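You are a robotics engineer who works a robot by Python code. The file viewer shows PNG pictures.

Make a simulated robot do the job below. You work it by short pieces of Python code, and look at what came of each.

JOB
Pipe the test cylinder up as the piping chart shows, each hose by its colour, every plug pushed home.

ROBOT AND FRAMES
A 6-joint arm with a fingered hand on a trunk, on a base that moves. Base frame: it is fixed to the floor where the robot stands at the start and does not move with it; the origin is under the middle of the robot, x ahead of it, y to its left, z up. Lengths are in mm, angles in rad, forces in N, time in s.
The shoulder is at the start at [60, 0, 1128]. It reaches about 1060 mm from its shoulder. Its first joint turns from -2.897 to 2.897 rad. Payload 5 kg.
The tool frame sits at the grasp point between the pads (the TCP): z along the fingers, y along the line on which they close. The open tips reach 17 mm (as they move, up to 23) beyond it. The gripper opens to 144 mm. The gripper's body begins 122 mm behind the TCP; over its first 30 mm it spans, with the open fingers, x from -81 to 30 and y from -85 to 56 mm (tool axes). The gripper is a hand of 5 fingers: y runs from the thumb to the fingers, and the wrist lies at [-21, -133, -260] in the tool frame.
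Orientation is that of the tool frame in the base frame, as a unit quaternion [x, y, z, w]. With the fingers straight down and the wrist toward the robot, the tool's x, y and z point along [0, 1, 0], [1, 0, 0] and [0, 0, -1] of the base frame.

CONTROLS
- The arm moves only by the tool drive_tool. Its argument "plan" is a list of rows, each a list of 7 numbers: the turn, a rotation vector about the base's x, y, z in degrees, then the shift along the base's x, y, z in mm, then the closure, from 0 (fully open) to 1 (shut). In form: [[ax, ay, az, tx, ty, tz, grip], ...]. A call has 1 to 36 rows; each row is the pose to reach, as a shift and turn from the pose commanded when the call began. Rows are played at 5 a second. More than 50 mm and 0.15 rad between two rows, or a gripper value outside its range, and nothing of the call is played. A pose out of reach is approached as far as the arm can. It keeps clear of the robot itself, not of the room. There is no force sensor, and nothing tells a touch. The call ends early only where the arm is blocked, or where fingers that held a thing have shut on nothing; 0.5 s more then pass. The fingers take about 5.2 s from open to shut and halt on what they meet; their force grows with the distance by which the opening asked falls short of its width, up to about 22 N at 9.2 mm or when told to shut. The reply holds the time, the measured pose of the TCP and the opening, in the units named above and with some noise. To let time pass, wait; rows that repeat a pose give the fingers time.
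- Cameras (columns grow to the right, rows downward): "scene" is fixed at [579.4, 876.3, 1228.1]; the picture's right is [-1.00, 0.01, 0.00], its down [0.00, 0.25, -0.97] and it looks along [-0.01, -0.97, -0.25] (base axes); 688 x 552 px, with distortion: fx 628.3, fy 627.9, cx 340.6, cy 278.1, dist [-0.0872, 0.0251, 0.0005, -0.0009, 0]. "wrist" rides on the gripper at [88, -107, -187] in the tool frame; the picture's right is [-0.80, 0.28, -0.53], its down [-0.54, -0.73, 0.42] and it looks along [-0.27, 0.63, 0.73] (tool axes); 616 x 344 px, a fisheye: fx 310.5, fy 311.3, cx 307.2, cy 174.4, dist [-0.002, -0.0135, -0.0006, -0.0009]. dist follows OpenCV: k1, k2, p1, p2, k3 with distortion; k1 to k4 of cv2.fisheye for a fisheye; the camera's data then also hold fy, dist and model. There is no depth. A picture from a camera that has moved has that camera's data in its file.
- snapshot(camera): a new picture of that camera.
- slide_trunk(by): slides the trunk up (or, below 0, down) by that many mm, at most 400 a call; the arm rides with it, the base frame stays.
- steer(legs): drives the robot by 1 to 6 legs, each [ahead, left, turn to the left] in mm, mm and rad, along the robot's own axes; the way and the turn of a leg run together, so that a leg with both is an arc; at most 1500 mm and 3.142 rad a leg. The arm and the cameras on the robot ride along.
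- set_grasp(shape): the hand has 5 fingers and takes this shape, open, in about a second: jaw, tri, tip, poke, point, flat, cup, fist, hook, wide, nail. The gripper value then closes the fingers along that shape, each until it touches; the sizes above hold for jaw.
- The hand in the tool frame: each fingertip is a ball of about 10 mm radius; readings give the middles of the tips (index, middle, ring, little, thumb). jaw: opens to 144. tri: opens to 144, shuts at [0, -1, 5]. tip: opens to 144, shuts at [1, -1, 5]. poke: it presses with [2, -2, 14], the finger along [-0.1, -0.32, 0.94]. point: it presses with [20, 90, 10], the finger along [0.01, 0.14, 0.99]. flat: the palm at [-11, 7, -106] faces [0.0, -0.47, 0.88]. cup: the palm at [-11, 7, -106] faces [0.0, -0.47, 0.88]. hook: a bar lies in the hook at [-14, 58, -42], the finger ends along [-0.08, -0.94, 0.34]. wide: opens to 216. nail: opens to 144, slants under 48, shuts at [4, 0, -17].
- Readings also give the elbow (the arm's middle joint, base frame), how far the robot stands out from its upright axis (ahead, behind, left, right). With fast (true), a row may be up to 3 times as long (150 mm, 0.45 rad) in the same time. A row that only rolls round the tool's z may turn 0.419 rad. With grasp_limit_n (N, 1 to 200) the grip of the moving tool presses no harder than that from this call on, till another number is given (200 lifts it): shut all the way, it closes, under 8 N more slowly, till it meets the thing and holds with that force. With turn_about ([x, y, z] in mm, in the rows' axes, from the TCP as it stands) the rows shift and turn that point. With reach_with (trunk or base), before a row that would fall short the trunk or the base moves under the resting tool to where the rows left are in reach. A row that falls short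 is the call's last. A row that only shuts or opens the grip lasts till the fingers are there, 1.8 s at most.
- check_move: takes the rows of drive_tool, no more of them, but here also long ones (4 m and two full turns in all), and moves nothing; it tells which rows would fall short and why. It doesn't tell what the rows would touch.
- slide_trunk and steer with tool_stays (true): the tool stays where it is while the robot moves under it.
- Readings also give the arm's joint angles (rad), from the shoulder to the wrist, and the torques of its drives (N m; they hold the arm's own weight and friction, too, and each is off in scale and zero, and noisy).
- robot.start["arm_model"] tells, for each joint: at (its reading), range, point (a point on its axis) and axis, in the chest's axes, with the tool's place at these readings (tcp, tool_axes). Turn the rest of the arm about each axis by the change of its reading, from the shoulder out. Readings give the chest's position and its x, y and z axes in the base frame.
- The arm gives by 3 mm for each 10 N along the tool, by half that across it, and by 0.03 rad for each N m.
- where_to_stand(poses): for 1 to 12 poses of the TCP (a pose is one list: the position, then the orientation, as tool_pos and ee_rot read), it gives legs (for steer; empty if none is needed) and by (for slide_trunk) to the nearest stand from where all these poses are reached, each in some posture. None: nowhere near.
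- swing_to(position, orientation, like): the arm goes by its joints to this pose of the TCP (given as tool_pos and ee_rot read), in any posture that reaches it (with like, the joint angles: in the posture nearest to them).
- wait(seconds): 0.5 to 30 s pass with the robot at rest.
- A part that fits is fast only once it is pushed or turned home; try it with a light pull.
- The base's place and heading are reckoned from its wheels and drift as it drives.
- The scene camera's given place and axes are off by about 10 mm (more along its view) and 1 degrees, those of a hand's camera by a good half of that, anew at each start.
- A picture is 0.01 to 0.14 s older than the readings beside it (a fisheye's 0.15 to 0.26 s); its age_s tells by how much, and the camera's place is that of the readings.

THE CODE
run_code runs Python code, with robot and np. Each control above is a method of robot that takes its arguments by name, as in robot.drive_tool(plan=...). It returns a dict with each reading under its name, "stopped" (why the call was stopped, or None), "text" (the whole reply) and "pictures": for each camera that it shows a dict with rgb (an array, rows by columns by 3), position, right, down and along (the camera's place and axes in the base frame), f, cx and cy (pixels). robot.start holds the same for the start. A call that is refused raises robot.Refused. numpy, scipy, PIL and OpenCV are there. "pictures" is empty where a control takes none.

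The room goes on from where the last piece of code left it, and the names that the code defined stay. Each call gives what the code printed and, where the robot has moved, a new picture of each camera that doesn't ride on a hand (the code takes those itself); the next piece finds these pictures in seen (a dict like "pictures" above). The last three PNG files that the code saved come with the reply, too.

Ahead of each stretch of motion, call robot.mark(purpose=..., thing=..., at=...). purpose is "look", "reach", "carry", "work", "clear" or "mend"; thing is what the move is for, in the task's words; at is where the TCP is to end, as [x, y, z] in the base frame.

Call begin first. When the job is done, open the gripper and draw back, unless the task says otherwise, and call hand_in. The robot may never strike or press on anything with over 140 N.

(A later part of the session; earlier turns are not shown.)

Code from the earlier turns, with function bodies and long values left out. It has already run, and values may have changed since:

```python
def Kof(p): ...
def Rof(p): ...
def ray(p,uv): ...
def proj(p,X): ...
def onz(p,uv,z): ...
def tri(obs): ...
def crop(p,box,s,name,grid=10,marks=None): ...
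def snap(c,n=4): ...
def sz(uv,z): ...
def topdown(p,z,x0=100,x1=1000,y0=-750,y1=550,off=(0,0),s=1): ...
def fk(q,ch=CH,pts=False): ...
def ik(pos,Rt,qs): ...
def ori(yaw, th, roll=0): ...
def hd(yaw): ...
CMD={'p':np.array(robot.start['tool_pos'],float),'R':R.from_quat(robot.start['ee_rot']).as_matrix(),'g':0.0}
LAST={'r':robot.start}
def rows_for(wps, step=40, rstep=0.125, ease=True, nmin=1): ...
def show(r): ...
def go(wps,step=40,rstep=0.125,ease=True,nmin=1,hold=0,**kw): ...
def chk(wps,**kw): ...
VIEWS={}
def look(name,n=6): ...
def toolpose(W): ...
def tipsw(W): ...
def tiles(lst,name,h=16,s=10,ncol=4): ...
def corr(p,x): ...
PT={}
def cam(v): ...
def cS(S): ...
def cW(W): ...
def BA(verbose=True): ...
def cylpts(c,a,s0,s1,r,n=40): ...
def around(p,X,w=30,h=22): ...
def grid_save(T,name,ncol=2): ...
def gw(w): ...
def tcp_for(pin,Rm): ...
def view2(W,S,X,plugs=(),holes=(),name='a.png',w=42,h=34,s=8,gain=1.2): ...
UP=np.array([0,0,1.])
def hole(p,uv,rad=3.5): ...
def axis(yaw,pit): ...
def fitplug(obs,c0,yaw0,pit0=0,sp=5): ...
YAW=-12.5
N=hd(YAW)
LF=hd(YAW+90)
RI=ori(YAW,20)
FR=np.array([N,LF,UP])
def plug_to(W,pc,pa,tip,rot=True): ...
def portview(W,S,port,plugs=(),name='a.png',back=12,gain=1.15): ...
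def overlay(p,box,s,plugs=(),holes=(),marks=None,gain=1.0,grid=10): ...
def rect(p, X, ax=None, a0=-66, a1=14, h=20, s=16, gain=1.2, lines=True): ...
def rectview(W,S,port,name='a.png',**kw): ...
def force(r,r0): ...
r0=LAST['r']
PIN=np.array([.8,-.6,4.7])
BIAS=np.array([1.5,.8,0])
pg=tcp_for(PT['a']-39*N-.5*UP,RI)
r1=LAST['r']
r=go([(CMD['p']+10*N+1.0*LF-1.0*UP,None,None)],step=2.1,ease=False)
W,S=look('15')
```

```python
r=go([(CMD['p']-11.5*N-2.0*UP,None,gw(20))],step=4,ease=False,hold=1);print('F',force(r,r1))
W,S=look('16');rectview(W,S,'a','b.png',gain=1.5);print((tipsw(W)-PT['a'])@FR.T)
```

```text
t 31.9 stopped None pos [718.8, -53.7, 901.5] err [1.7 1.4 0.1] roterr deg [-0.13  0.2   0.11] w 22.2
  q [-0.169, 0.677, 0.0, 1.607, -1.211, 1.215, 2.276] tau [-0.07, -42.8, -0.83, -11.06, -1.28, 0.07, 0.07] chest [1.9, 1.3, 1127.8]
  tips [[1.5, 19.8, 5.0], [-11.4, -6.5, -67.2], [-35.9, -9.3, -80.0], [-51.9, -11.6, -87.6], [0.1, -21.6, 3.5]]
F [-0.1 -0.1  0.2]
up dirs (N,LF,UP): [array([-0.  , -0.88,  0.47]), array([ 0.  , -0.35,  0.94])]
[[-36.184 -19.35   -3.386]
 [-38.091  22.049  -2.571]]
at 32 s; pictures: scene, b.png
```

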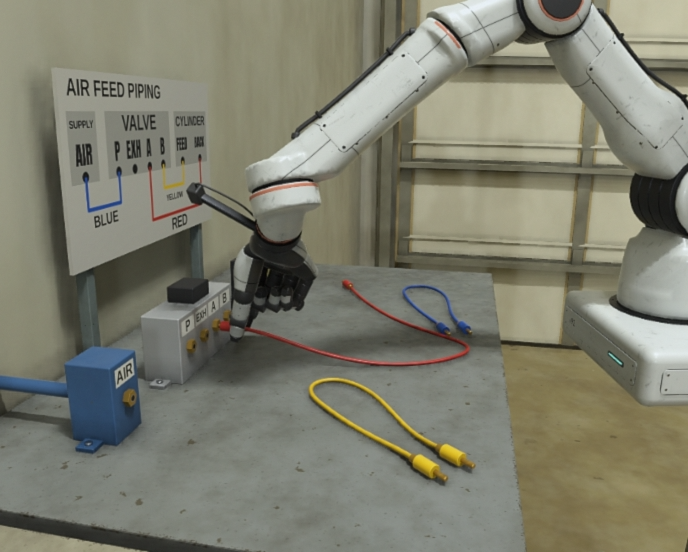

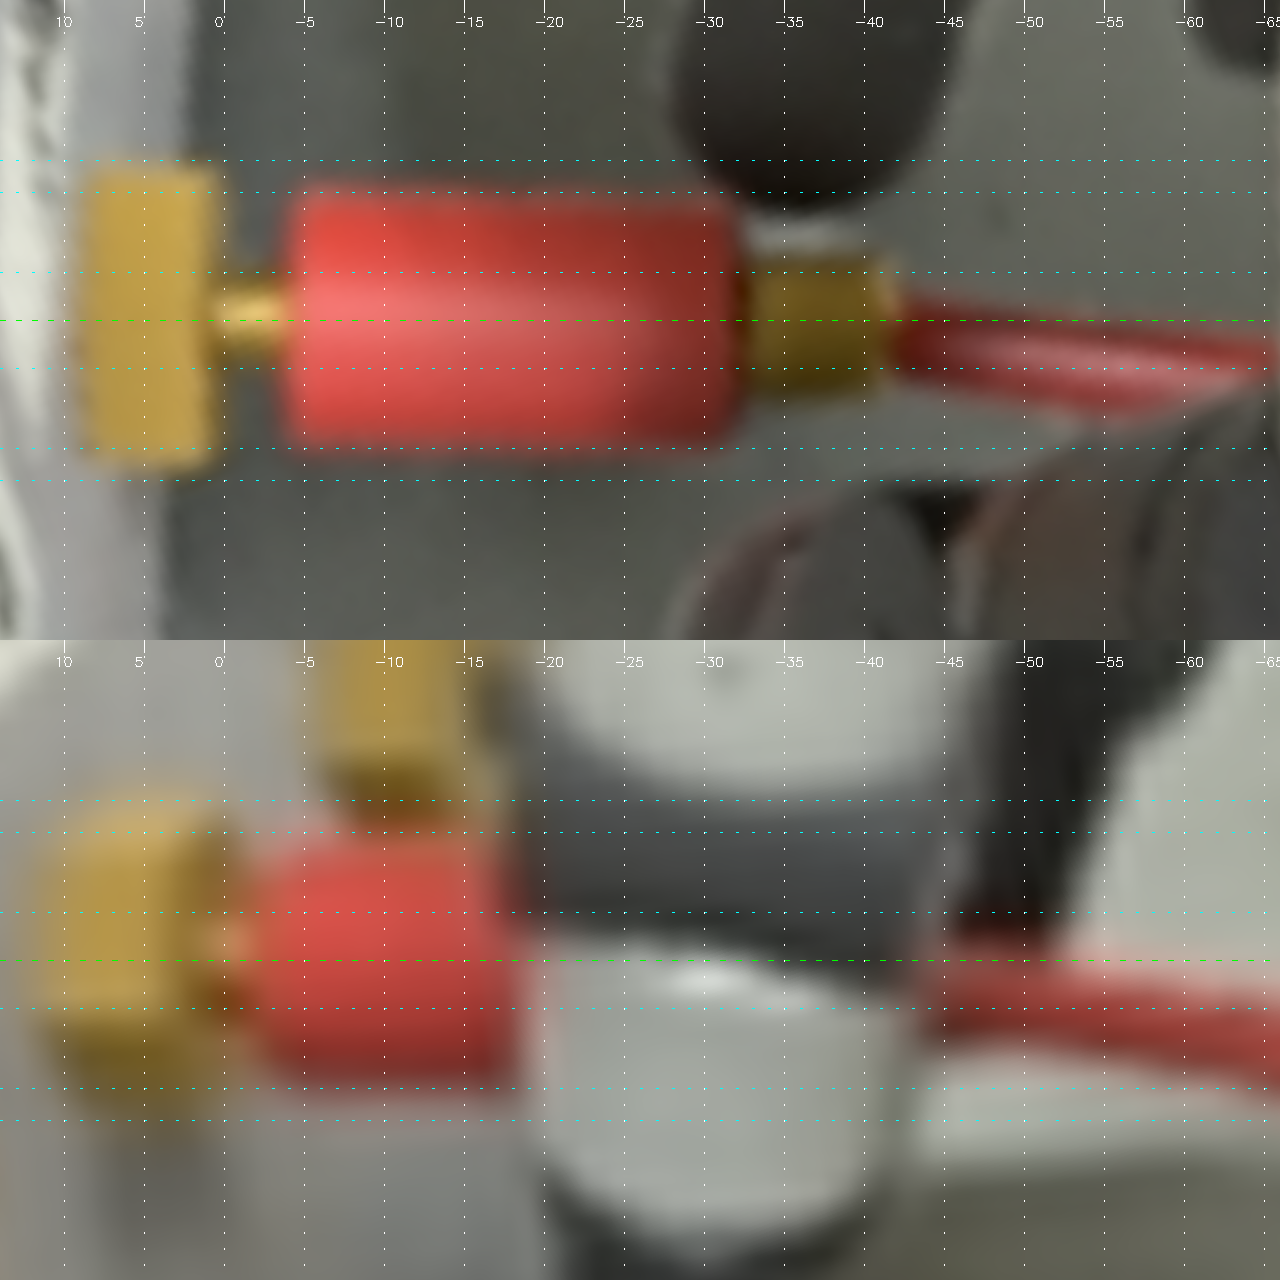

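```python
r1=LAST['r']
Rp=ori(YAW-10,20)
r=go([(CMD['p']-2.2*N-.6*LF+CMD['R']@PIN-Rp@PIN,Rp,gw(17))],ease=False,nmin=2)
r=go([(CMD['p'],None,1.0)],hold=5);print('F',force(r,r1))
W,S=look('17');rectview(W,S,'a',gain=1.5);print((tipsw(W)-PT['a'])@FR.T)
```

```text
t 32.8 stopped None pos [716.1, -52.8, 899.8] err [ 1.2  2.  -1.6] roterr deg [-0.15  0.18 -0.36] w 17.2
  q [-0.182, 0.747, 0.0, 1.487, -1.183, 1.396, 2.285] tau [-0.94, -44.62, -0.71, -10.93, -1.38, 0.09, 0.14] chest [1.8, 1.4, 1127.8]
  tips [[1.1, 17.7, 4.8], [-13.2, -5.9, -66.9], [-35.5, -10.0, -79.3], [-51.2, -12.1, -87.8], [0.4, -16.5, 4.2]]
t 34.8 stopped None pos [716.3, -52.5, 899.7] err [ 1.4  2.3 -1.7] roterr deg [-0.06  0.16 -0.23] w 7.3
  q [-0.182, 0.747, 0.0, 1.489, -1.183, 1.393, 2.285] tau [-0.21, -45.65, -1.0, -10.8, -1.5, -0.02, 0.17] chest [1.9, 1.4, 1127.8]
  tips [[1.8, 12.3, 4.6], [-12.0, -4.0, -82.7], [-35.6, -7.0, -91.1], [-52.2, -6.9, -99.5], [0.1, -12.8, 3.9]]
F [ 0.4 -0.1  0.4]
up dirs (N,LF,UP): [array([-0.  , -0.89,  0.45]), array([ 0.  , -0.35,  0.94])]
[[-41.012 -11.604  -4.739]
 [-38.361  13.423  -4.709]]
at 35 s; pictures: scene, a.png
```

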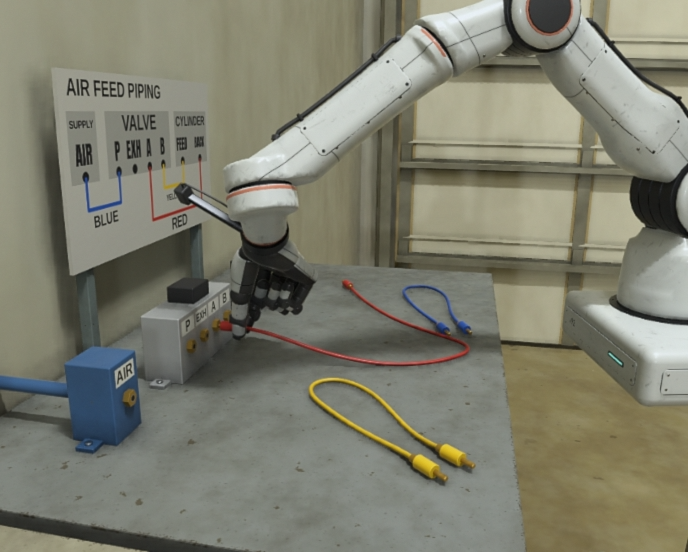

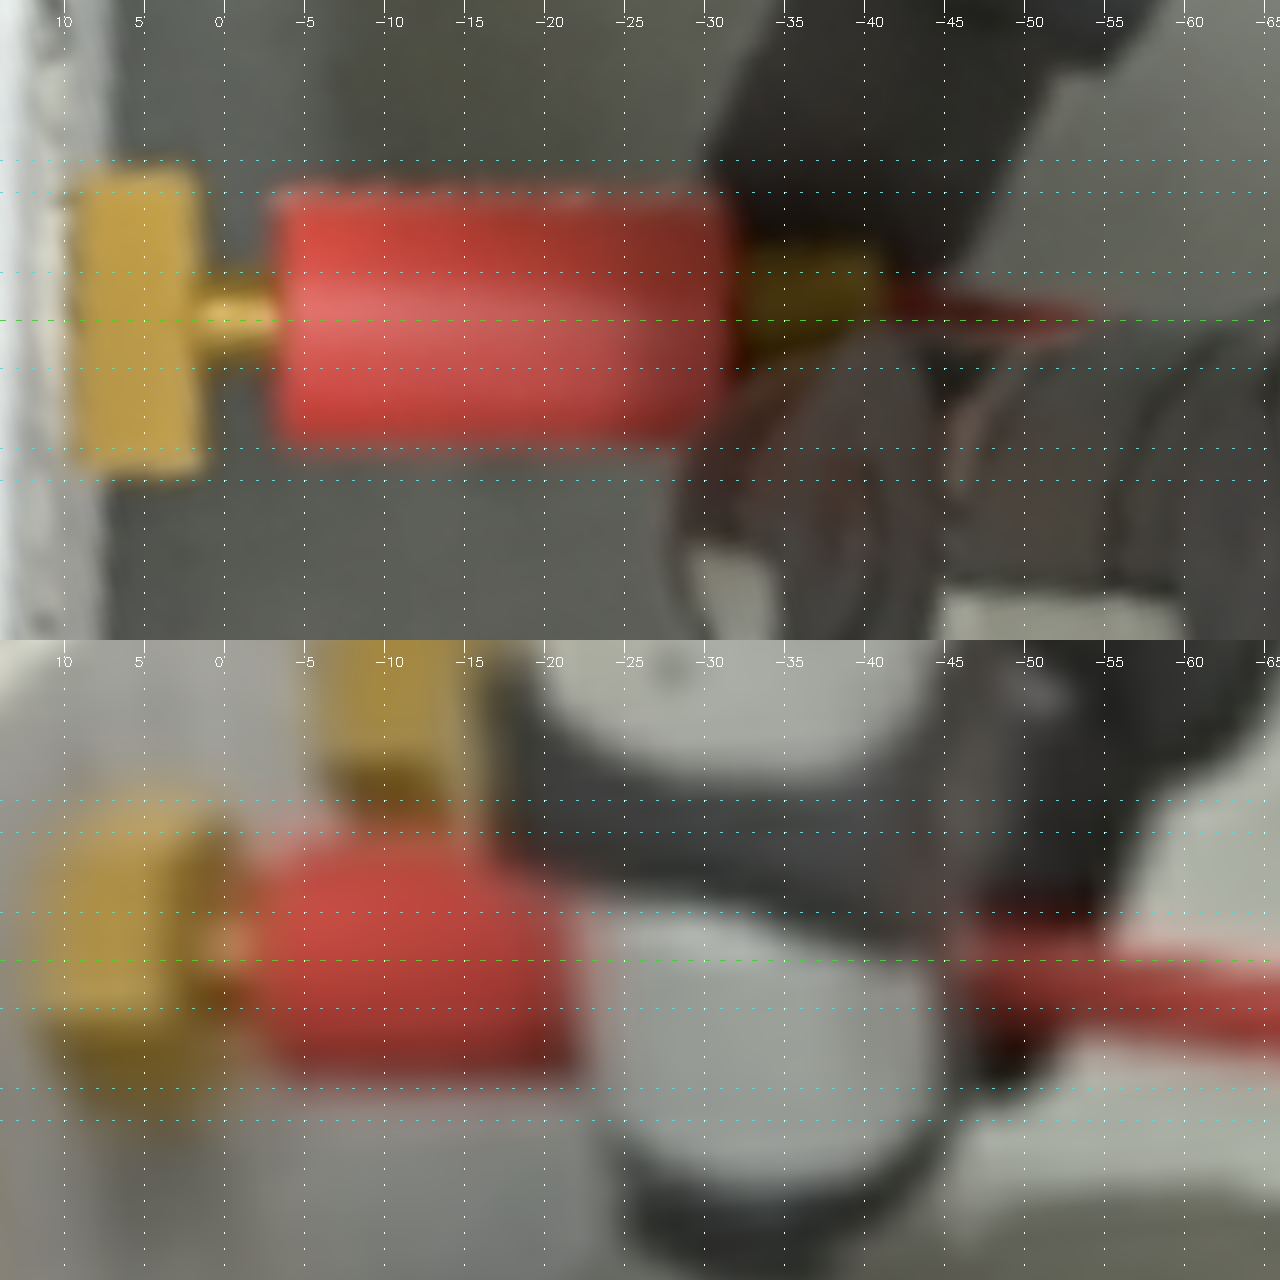

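```python
r1=LAST['r']
r=go([(CMD['p']+9*N,None,None)],step=2.3,ease=False);print('F',force(r,r1))
W,S=look('18');rectview(W,S,'a',gain=1.5);print((tipsw(W)-PT['a'])@FR.T)
```

```text
t 36.2 stopped None pos [719.0, -55.6, 900.1] err [-4.7  1.2 -1.3] roterr deg [-0.03  0.48 -0.73] w 5.0
  q [-0.176, 0.763, 0.0, 1.461, -1.18, 1.407, 2.269] tau [1.01, -49.6, -0.69, -15.74, -3.33, -2.74, 0.76] chest [0.8, 1.3, 1128.3]
  tips [[4.0, 13.2, 5.9], [-12.6, -3.6, -83.3], [-36.1, -5.6, -92.9], [-52.2, -6.9, -99.5], [-2.2, -10.3, 3.6]]
F [13.   0.1 -1.5]
up dirs (N,LF,UP): [array([ 0.  , -0.89,  0.45]), array([ 0.  , -0.35,  0.94])]
[[-35.539 -15.41   -4.82 ]
 [-37.662   8.911  -4.817]]
at 36 s; pictures: scene, a.png
```

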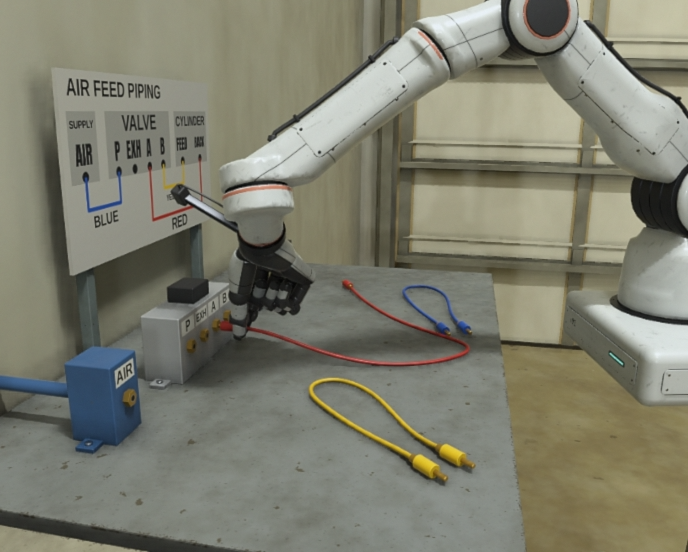

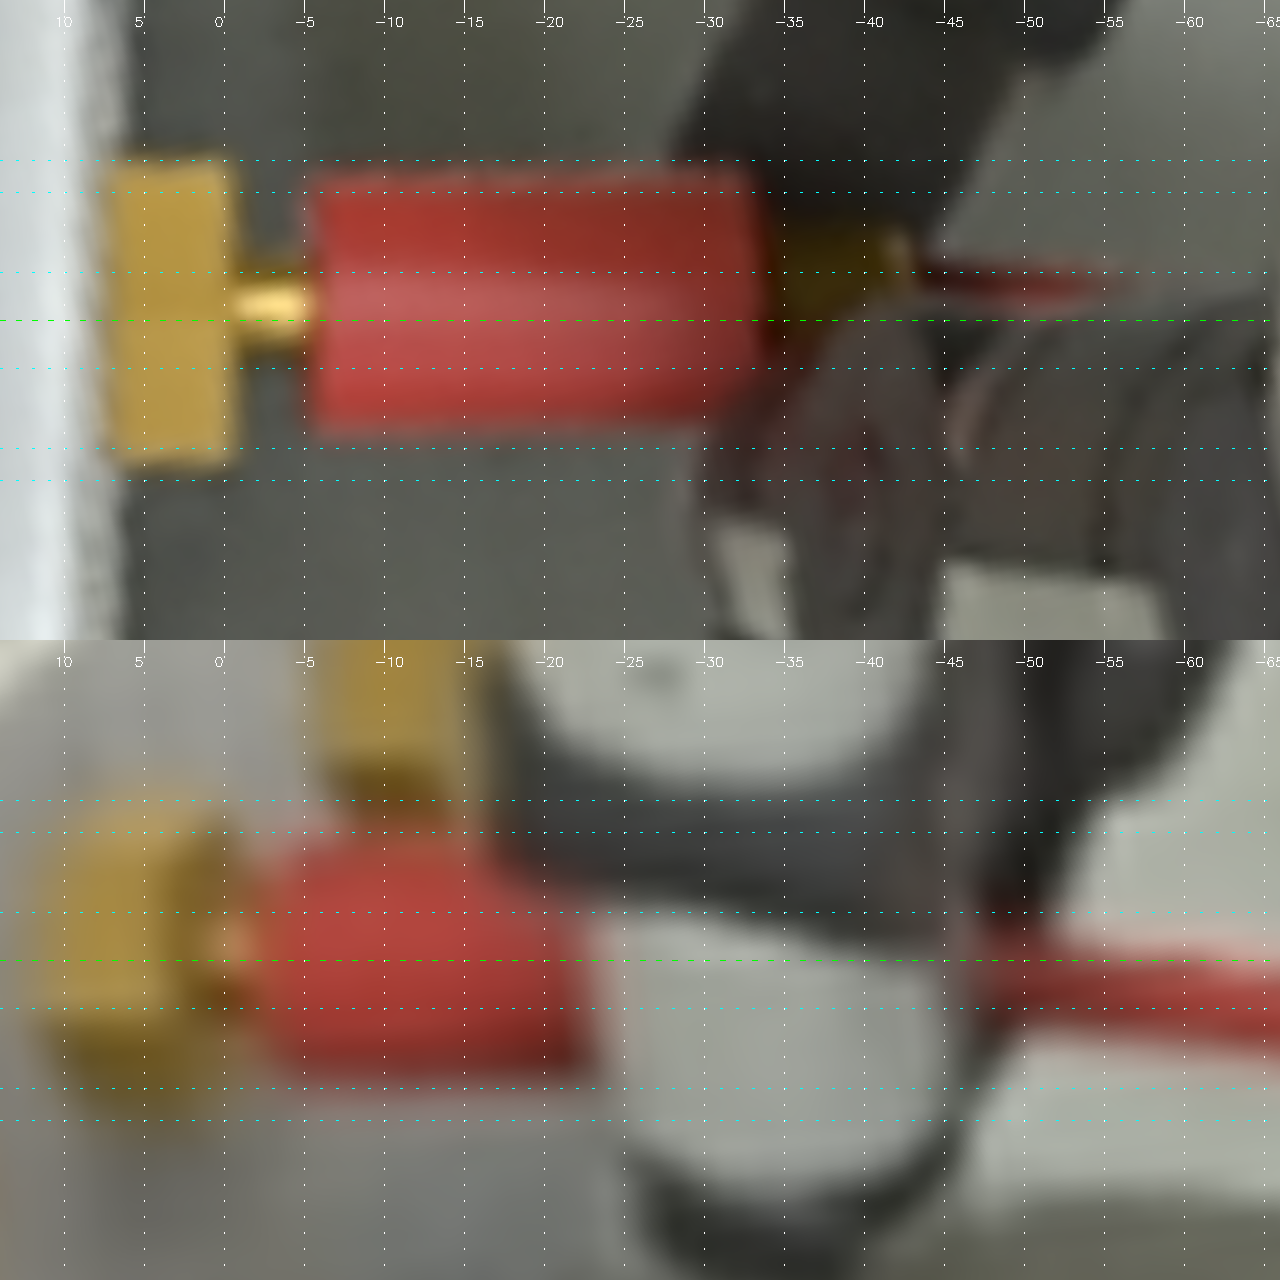

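```python
r=go([(CMD['p']+7*N+1.0*LF,None,None)],step=2.4,ease=False);print('F',force(r,r1))
W,S=look('19');rectview(W,S,'a',gain=1.5);print((tipsw(W)-PT['a'])@FR.T)
```

```text
t 37.1 stopped None pos [720.5, -53.8, 900.4] err [-10.2   3.5  -1. ] roterr deg [ 0.17  0.81 -0.81] w 4.8
  q [-0.176, 0.775, 0.0, 1.44, -1.176, 1.422, 2.253] tau [0.86, -52.03, -0.87, -20.61, -4.67, -5.23, 1.09] chest [-0.0, 0.4, 1128.3]
  tips [[3.4, 13.8, 6.2], [-12.6, -3.6, -83.3], [-36.1, -5.6, -92.9], [-52.2, -6.9, -99.5], [-2.6, -8.9, 2.6]]
F [23.6  2.1 -2. ]
up dirs (N,LF,UP): [array([-0.  , -0.89,  0.46]), array([ 0.  , -0.35,  0.94])]
[[-35.083 -13.826  -5.05 ]
 [-37.555   9.76   -3.684]]
at 37 s; pictures: scene, a.png
```

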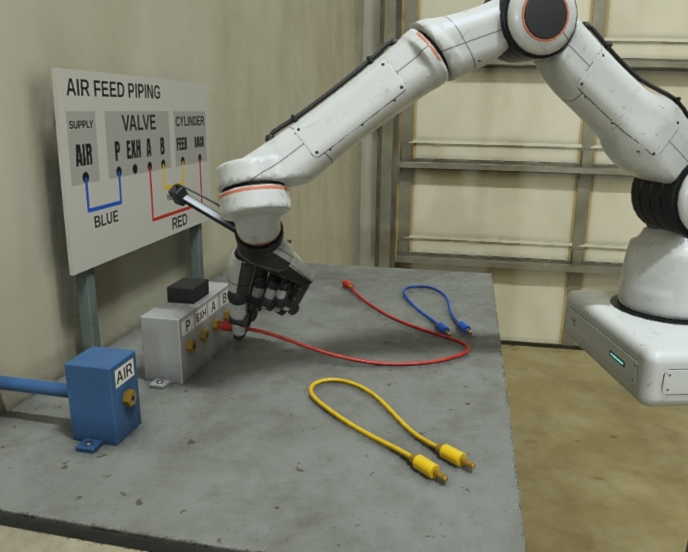

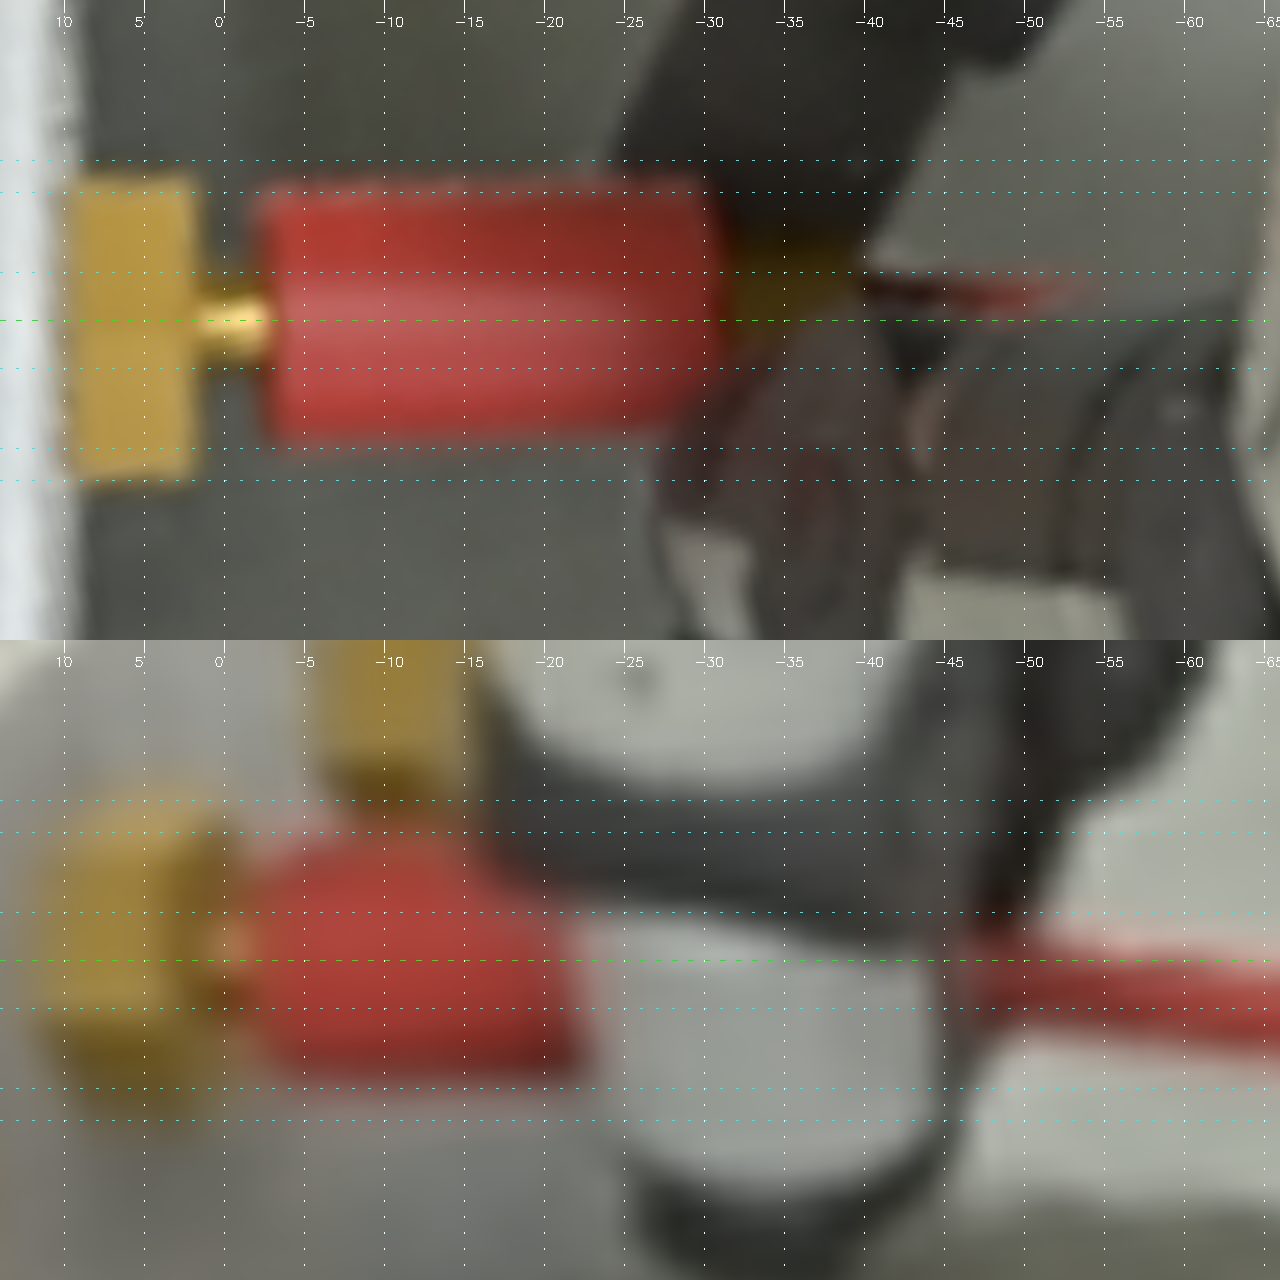

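```python
r=go([(CMD['p']+7*N+.6*LF,None,None)],step=2.4,ease=False);print('F',force(r,r1))
W,S=look('20');rectview(W,S,'a',gain=1.5);print((tipsw(W)-PT['a'])@FR.T)
```

```text
t 37.9 stopped None pos [725.5, -56.1, 899.9] err [-12.2   2.1  -1.5] roterr deg [ 0.14  0.91 -1.19] w 4.7
  q [-0.173, 0.792, 0.0, 1.412, -1.176, 1.436, 2.238] tau [1.17, -53.38, -0.77, -22.24, -5.31, -6.4, 1.25] chest [-0.3, 0.5, 1128.3]
  tips [[3.4, 13.8, 6.2], [-12.6, -3.6, -83.3], [-36.1, -5.6, -92.9], [-52.2, -6.9, -99.5], [-4.0, -9.4, 3.7]]
F [28.8  2.3 -3.2]
up dirs (N,LF,UP): [array([-0.  , -0.89,  0.45]), array([ 0.  , -0.35,  0.94])]
[[-29.807 -15.01   -5.539]
 [-32.97    9.264  -5.693]]
at 38 s; pictures: scene, a.png
```

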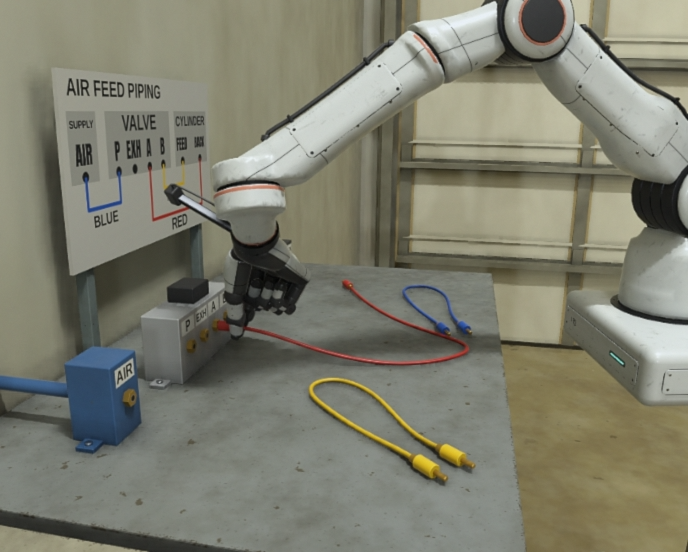

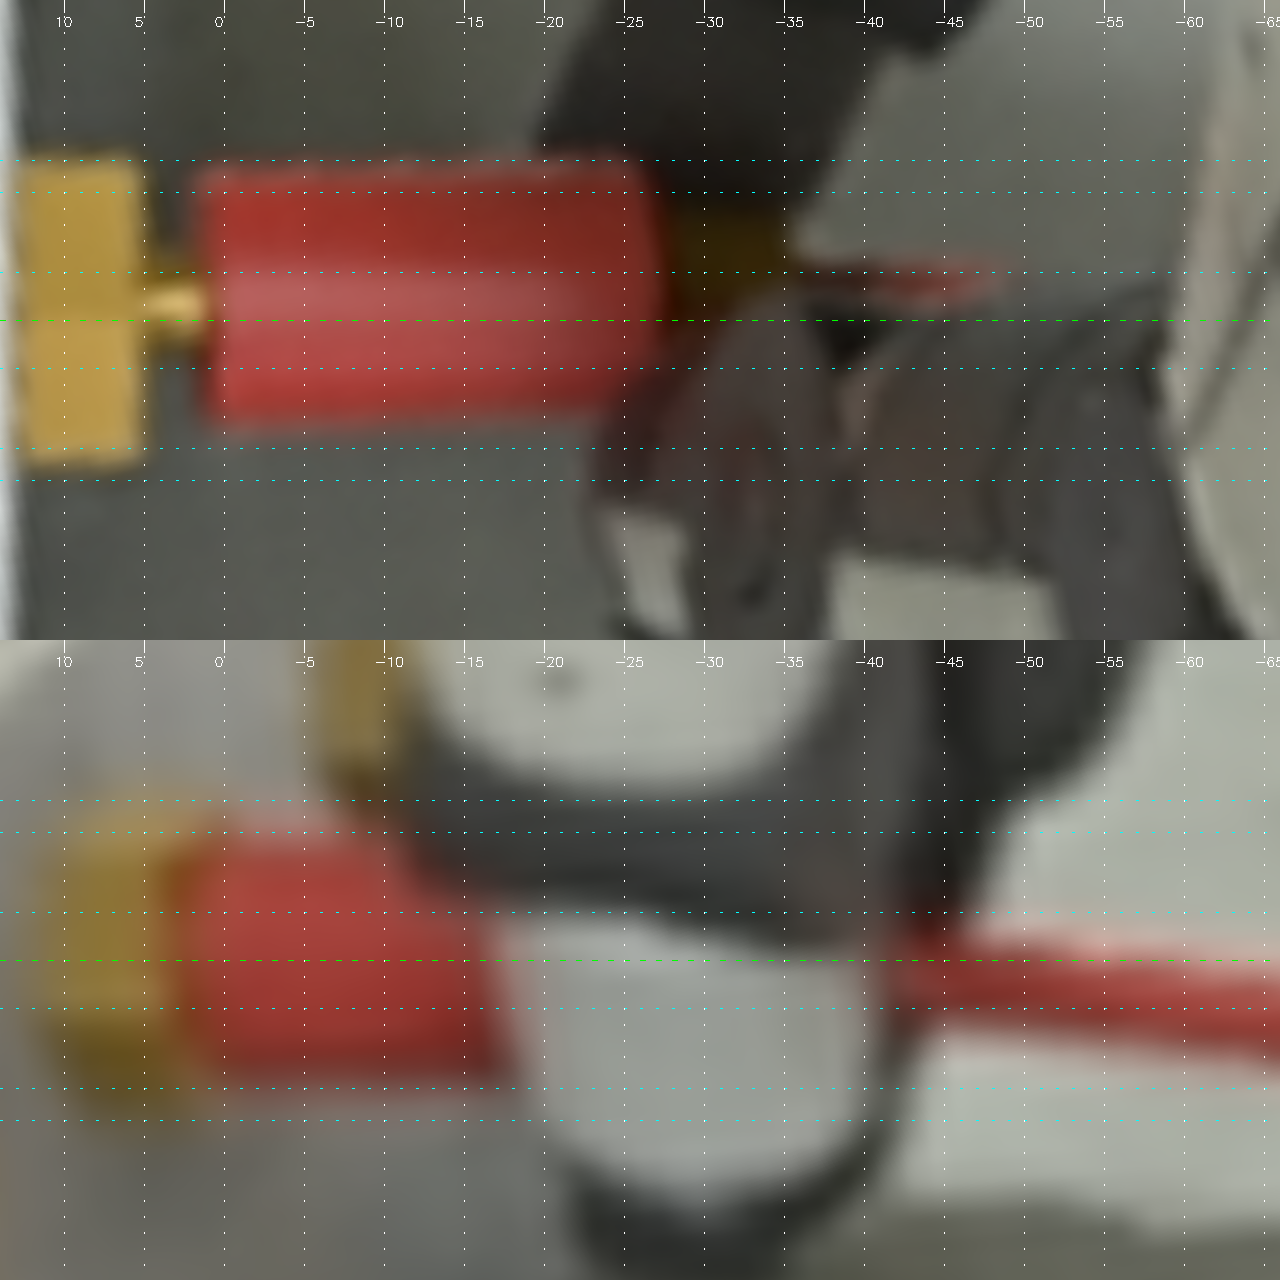

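```python
import time
time.sleep(.4)
W,S=look('21');rectview(W,S,'a',gain=1.5);print(W['position'],VIEWS['20'][0]['position'])
```

```text
up dirs (N,LF,UP): [array([-0.  , -0.89,  0.45]), array([ 0.  , -0.35,  0.94])]
[ 788.9   34.3 1106.4] [ 788.9   34.3 1106.4]
at 38 s; pictures: a.png
```

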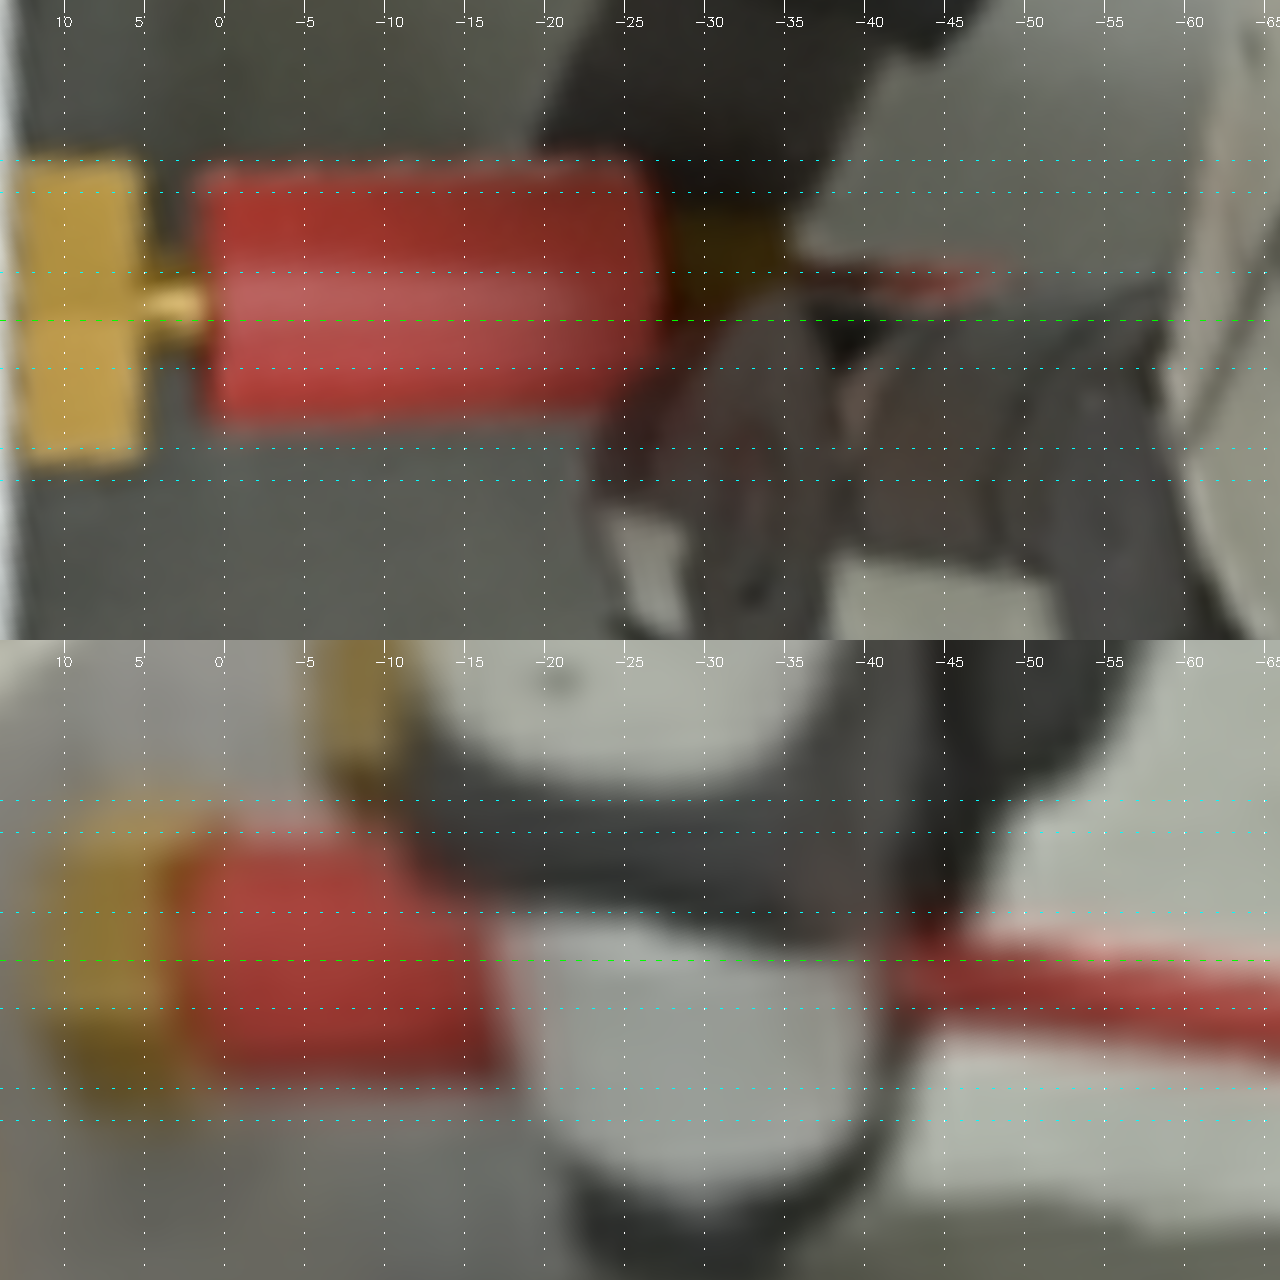

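```python
r=go([(CMD['p']+2.5*N,None,None)],step=2.5,ease=False,hold=2);print('F',force(r,r1))
W,S=look('21');rectview(W,S,'a',gain=1.5);print((tipsw(W)-PT['a'])@FR.T)
```

```text
t 38.6 stopped None pos [726.0, -56.1, 899.6] err [-14.1   2.7  -1.8] roterr deg [ 0.18  1.02 -1.3 ] w 4.8
  q [-0.173, 0.798, 0.0, 1.403, -1.176, 1.442, 2.234] tau [1.33, -53.66, -0.99, -23.21, -5.73, -7.43, 1.45] chest [-1.3, 2.0, 1128.8]
  tips [[3.4, 13.8, 6.2], [-12.6, -3.6, -83.3], [-36.1, -5.6, -92.9], [-52.2, -6.9, -99.5], [-4.2, -8.5, 1.5]]
F [33.4  2.6 -5.3]
up dirs (N,LF,UP): [array([ 0.  , -0.89,  0.46]), array([ 0.  , -0.35,  0.94])]
[[-29.358 -14.906  -5.848]
 [-33.534   8.678  -3.97 ]]
at 39 s; pictures: scene, a.png
```

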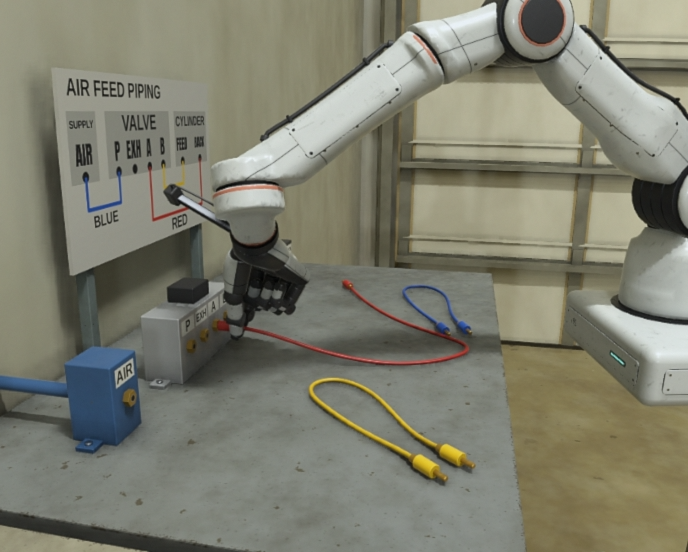

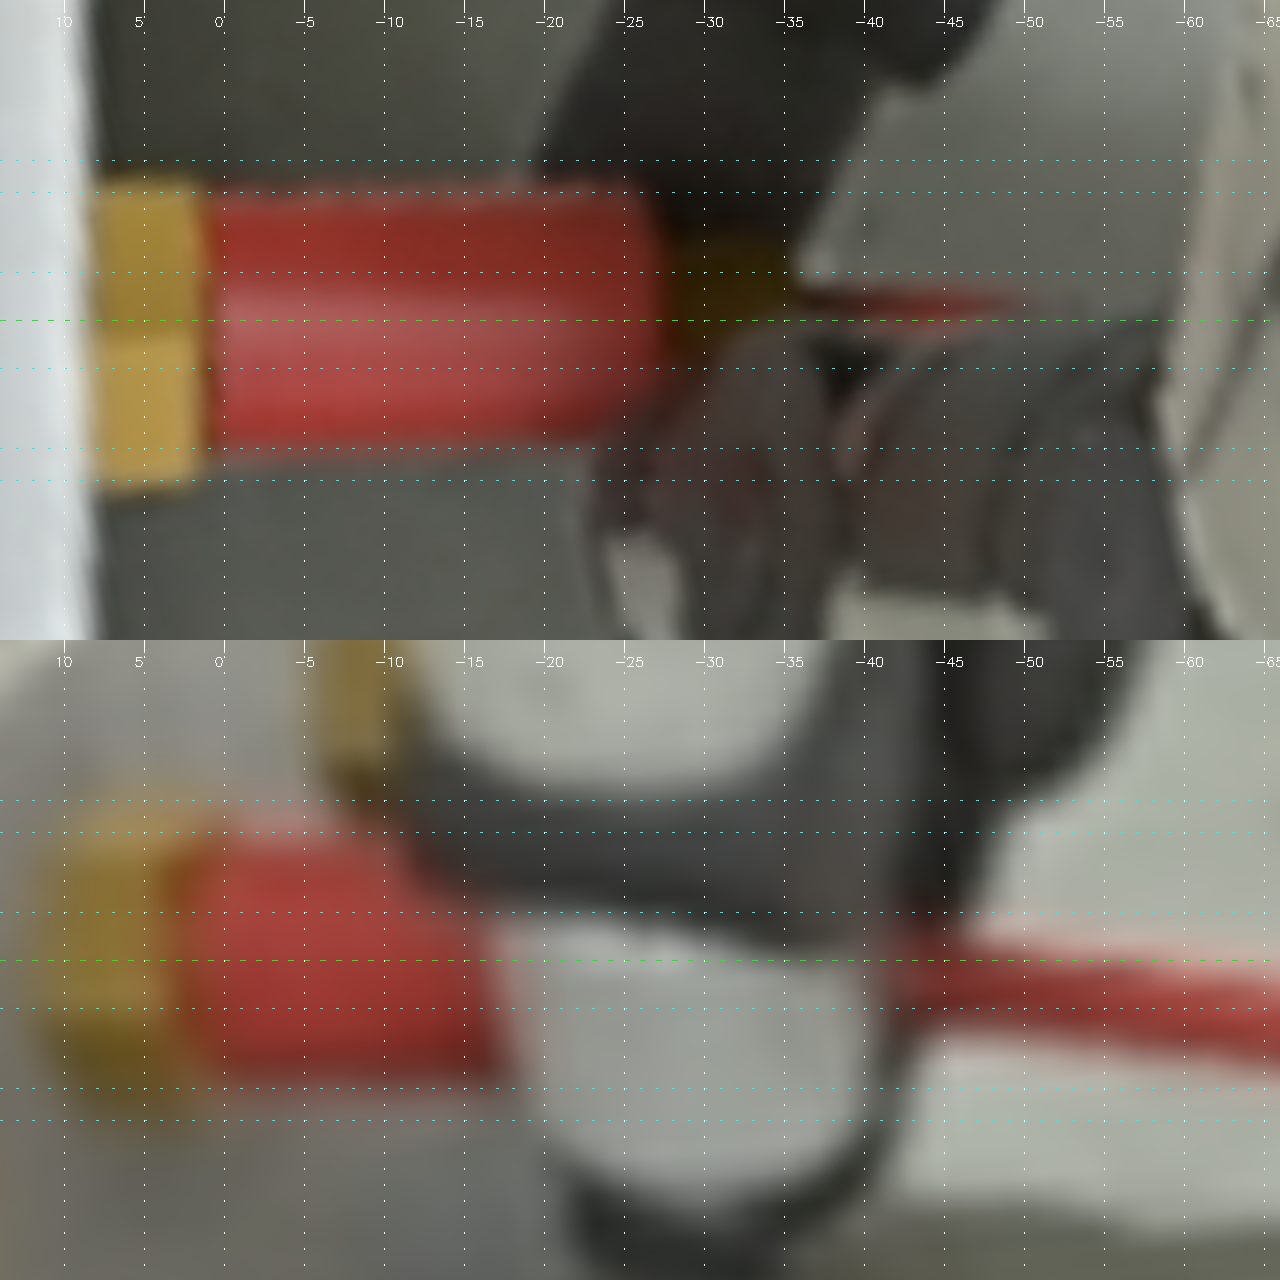

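```python
robot.mark(purpose='work',thing='light pull on the red plug in valve port A',at=[float(v) for v in np.array(LAST['r']['tool_pos'])-6*N])
r=go([(CMD['p']-23*N-1.6*LF,None,None)],step=6,ease=False,hold=1);print('F',force(r,r1))
W,S=look('22');rectview(W,S,'a',gain=1.5);print((tipsw(W)-PT['a'])@FR.T)
m=np.array([537.7,-466.2,858.8])
grid_save([overlay(p,around(p,m,30,24),10,[(m,hd(-70.7))]) for p in (cW(W),cS(S))],'b.png')
```

```text
t 39.7 stopped None pos [721.5, -54.5, 901.2] err [ 4.2  0.9 -0.2] roterr deg [-0.01 -0.07 -0.09] w 4.7
  q [-0.178, 0.752, 0.0, 1.478, -1.183, 1.388, 2.283] tau [-0.04, -45.29, -0.68, -8.82, -1.1, 1.47, -0.02] chest [3.3, 0.2, 1128.5]
  tips [[4.7, 13.4, 6.2], [-12.6, -3.6, -83.3], [-36.1, -5.6, -92.9], [-52.2, -6.9, -99.5], [-1.3, -9.2, 3.0]]
F [-6.3 -1.3  2.9]
up dirs (N,LF,UP): [array([-0.  , -0.89,  0.45]), array([ 0.  , -0.35,  0.94])]
[[-32.428 -14.079  -3.764]
 [-35.097   9.352  -2.81 ]]
at 40 s; pictures: scene, a.png, b.png
```

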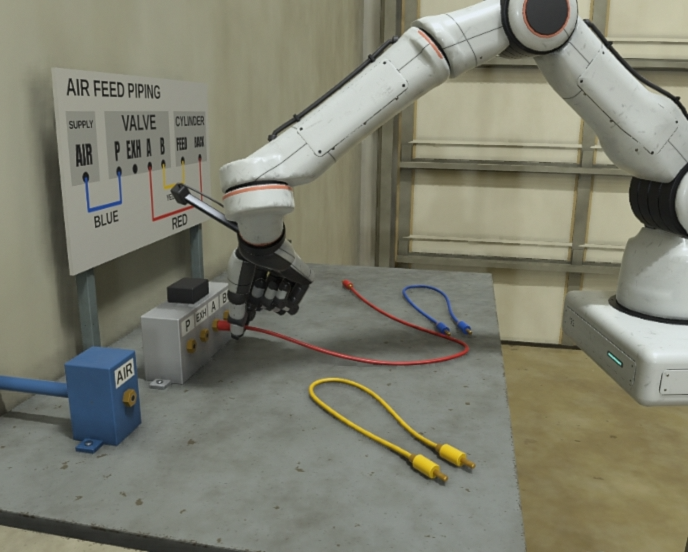

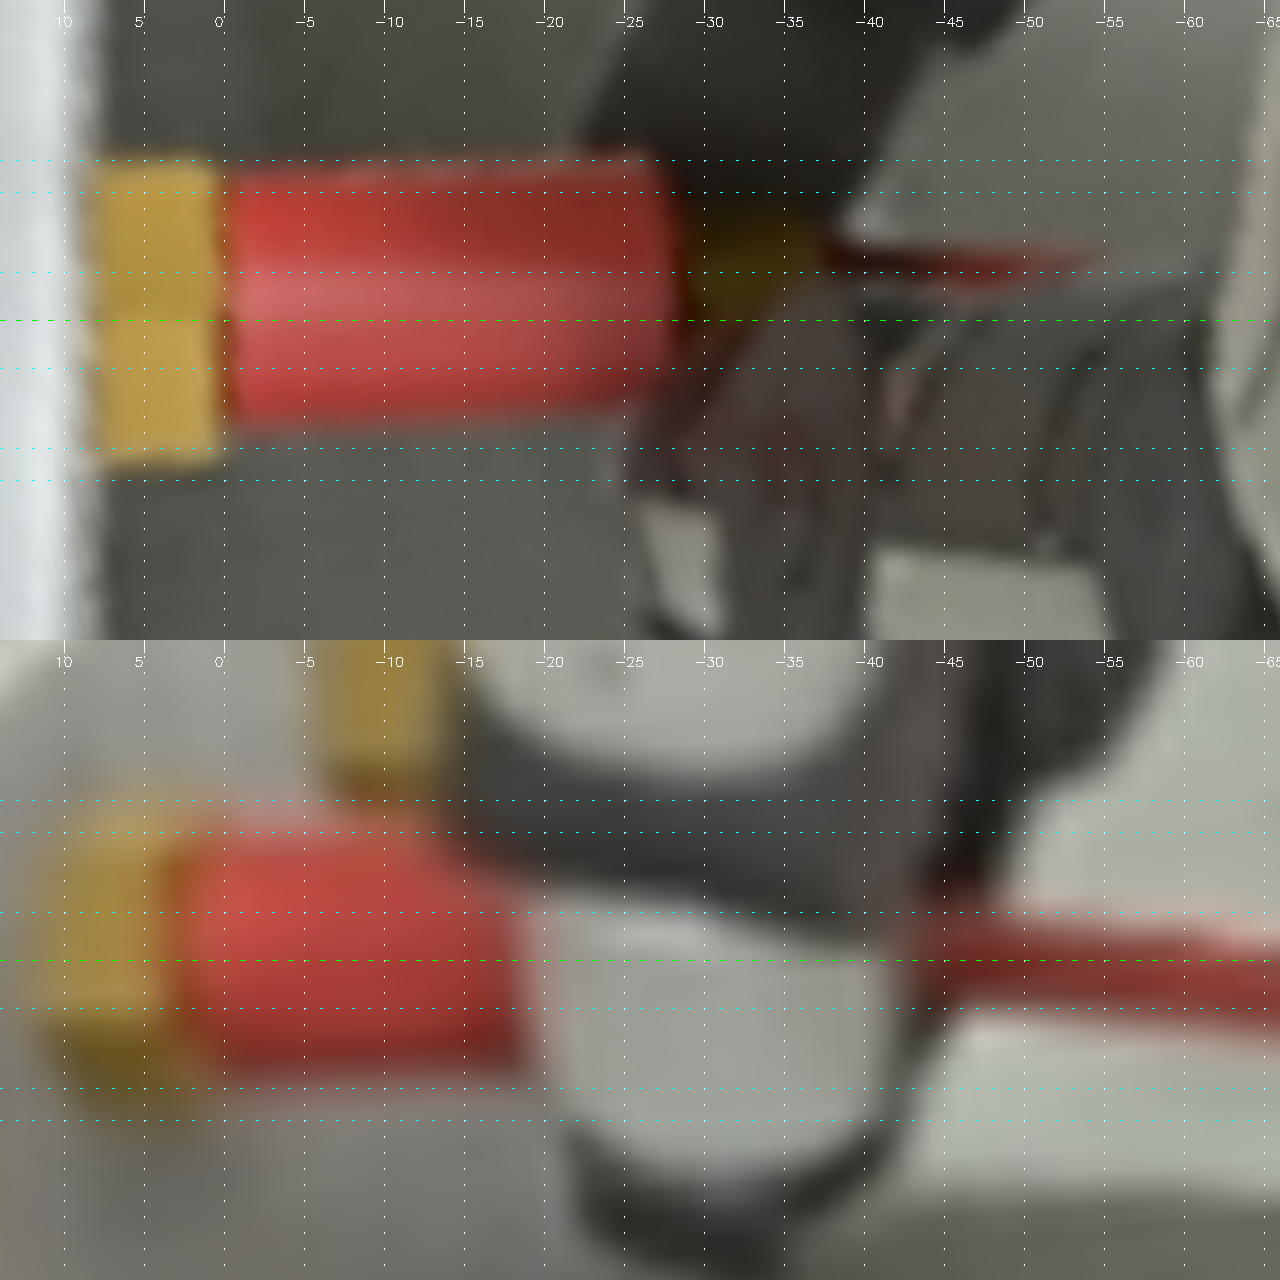

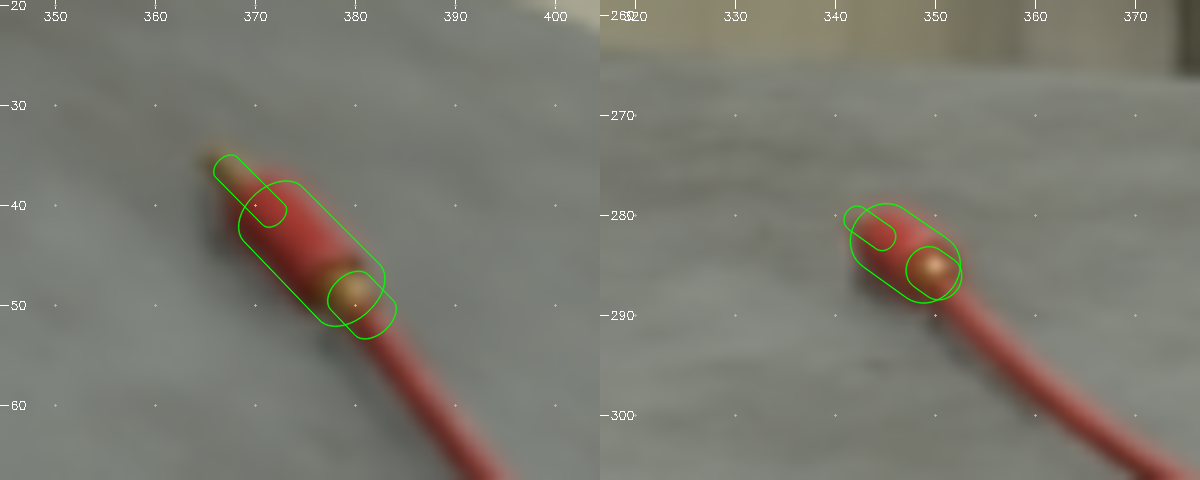

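```python
ZT=850.85
def fl(v): return [float(x) for x in v]
robot.mark(purpose='clear',thing='red plug in valve port A',at=fl(CMD['p']+50*UP))
r=go([(CMD['p']+2*N,None,gw(26))],hold=2)
yaw=-70.7;c=np.array([537.7,-466.8,ZT+8]);Rg=ori(yaw,20);pin=c-2*hd(yaw)+4*UP
robot.mark(purpose='reach',thing='second plug of the red hose',at=fl(tcp_for(pin,Rg)+BIAS))
p0=CMD['p'].copy()
wp=[(p0+45*UP-8*N,None,gw(30)),((600,-300,975),ori(-50,20),gw(32)),(tcp_for(pin+55*UP,Rg),Rg,None),(tcp_for(pin+24*UP,Rg),Rg,None)]
r=go(wp,step=35,hold=1)
W,S=look('23');t=tipsw(W);print(t.mean(0)-pin)
view2(W,S,c+[0,0,5]+6*hd(yaw),[(c,hd(yaw))])
```

```text
t 40.8 stopped None pos [720.3, -54.0, 901.4] err [1.  1.8 0. ] roterr deg [-0.01  0.15  0.12] w 28.1
  q [-0.178, 0.752, 0.0, 1.478, -1.183, 1.391, 2.279] tau [-0.41, -44.51, -0.73, -10.75, -1.38, 0.06, 0.09] chest [2.1, -0.3, 1129.1]
  tips [[0.7, 24.3, 5.6], [-12.5, -6.2, -67.7], [-35.6, -9.2, -81.1], [-50.9, -12.1, -87.3], [-0.5, -25.1, 4.4]]
t 45.4 stopped None pos [537.7, -462.4, 891.6] err [3.5 1.3 0.6] roterr deg [-0.09  0.03  0.21] w 37.3
  q [0.508, 0.84, 0.0, 1.349, -1.169, 1.536, 2.293] tau [-0.52, -46.91, -0.79, -10.74, -1.43, 0.02, 0.15] chest [1.3, -2.0, 1126.6]
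  tips [[9.6, 26.7, 6.0], [-19.7, -6.1, -66.6], [-36.1, -9.9, -79.2], [-50.9, -12.1, -87.3], [-1.0, -26.9, 3.5]]
[ 2.645 -2.799 25.765]
at 45 s; pictures: scene, a.png
```

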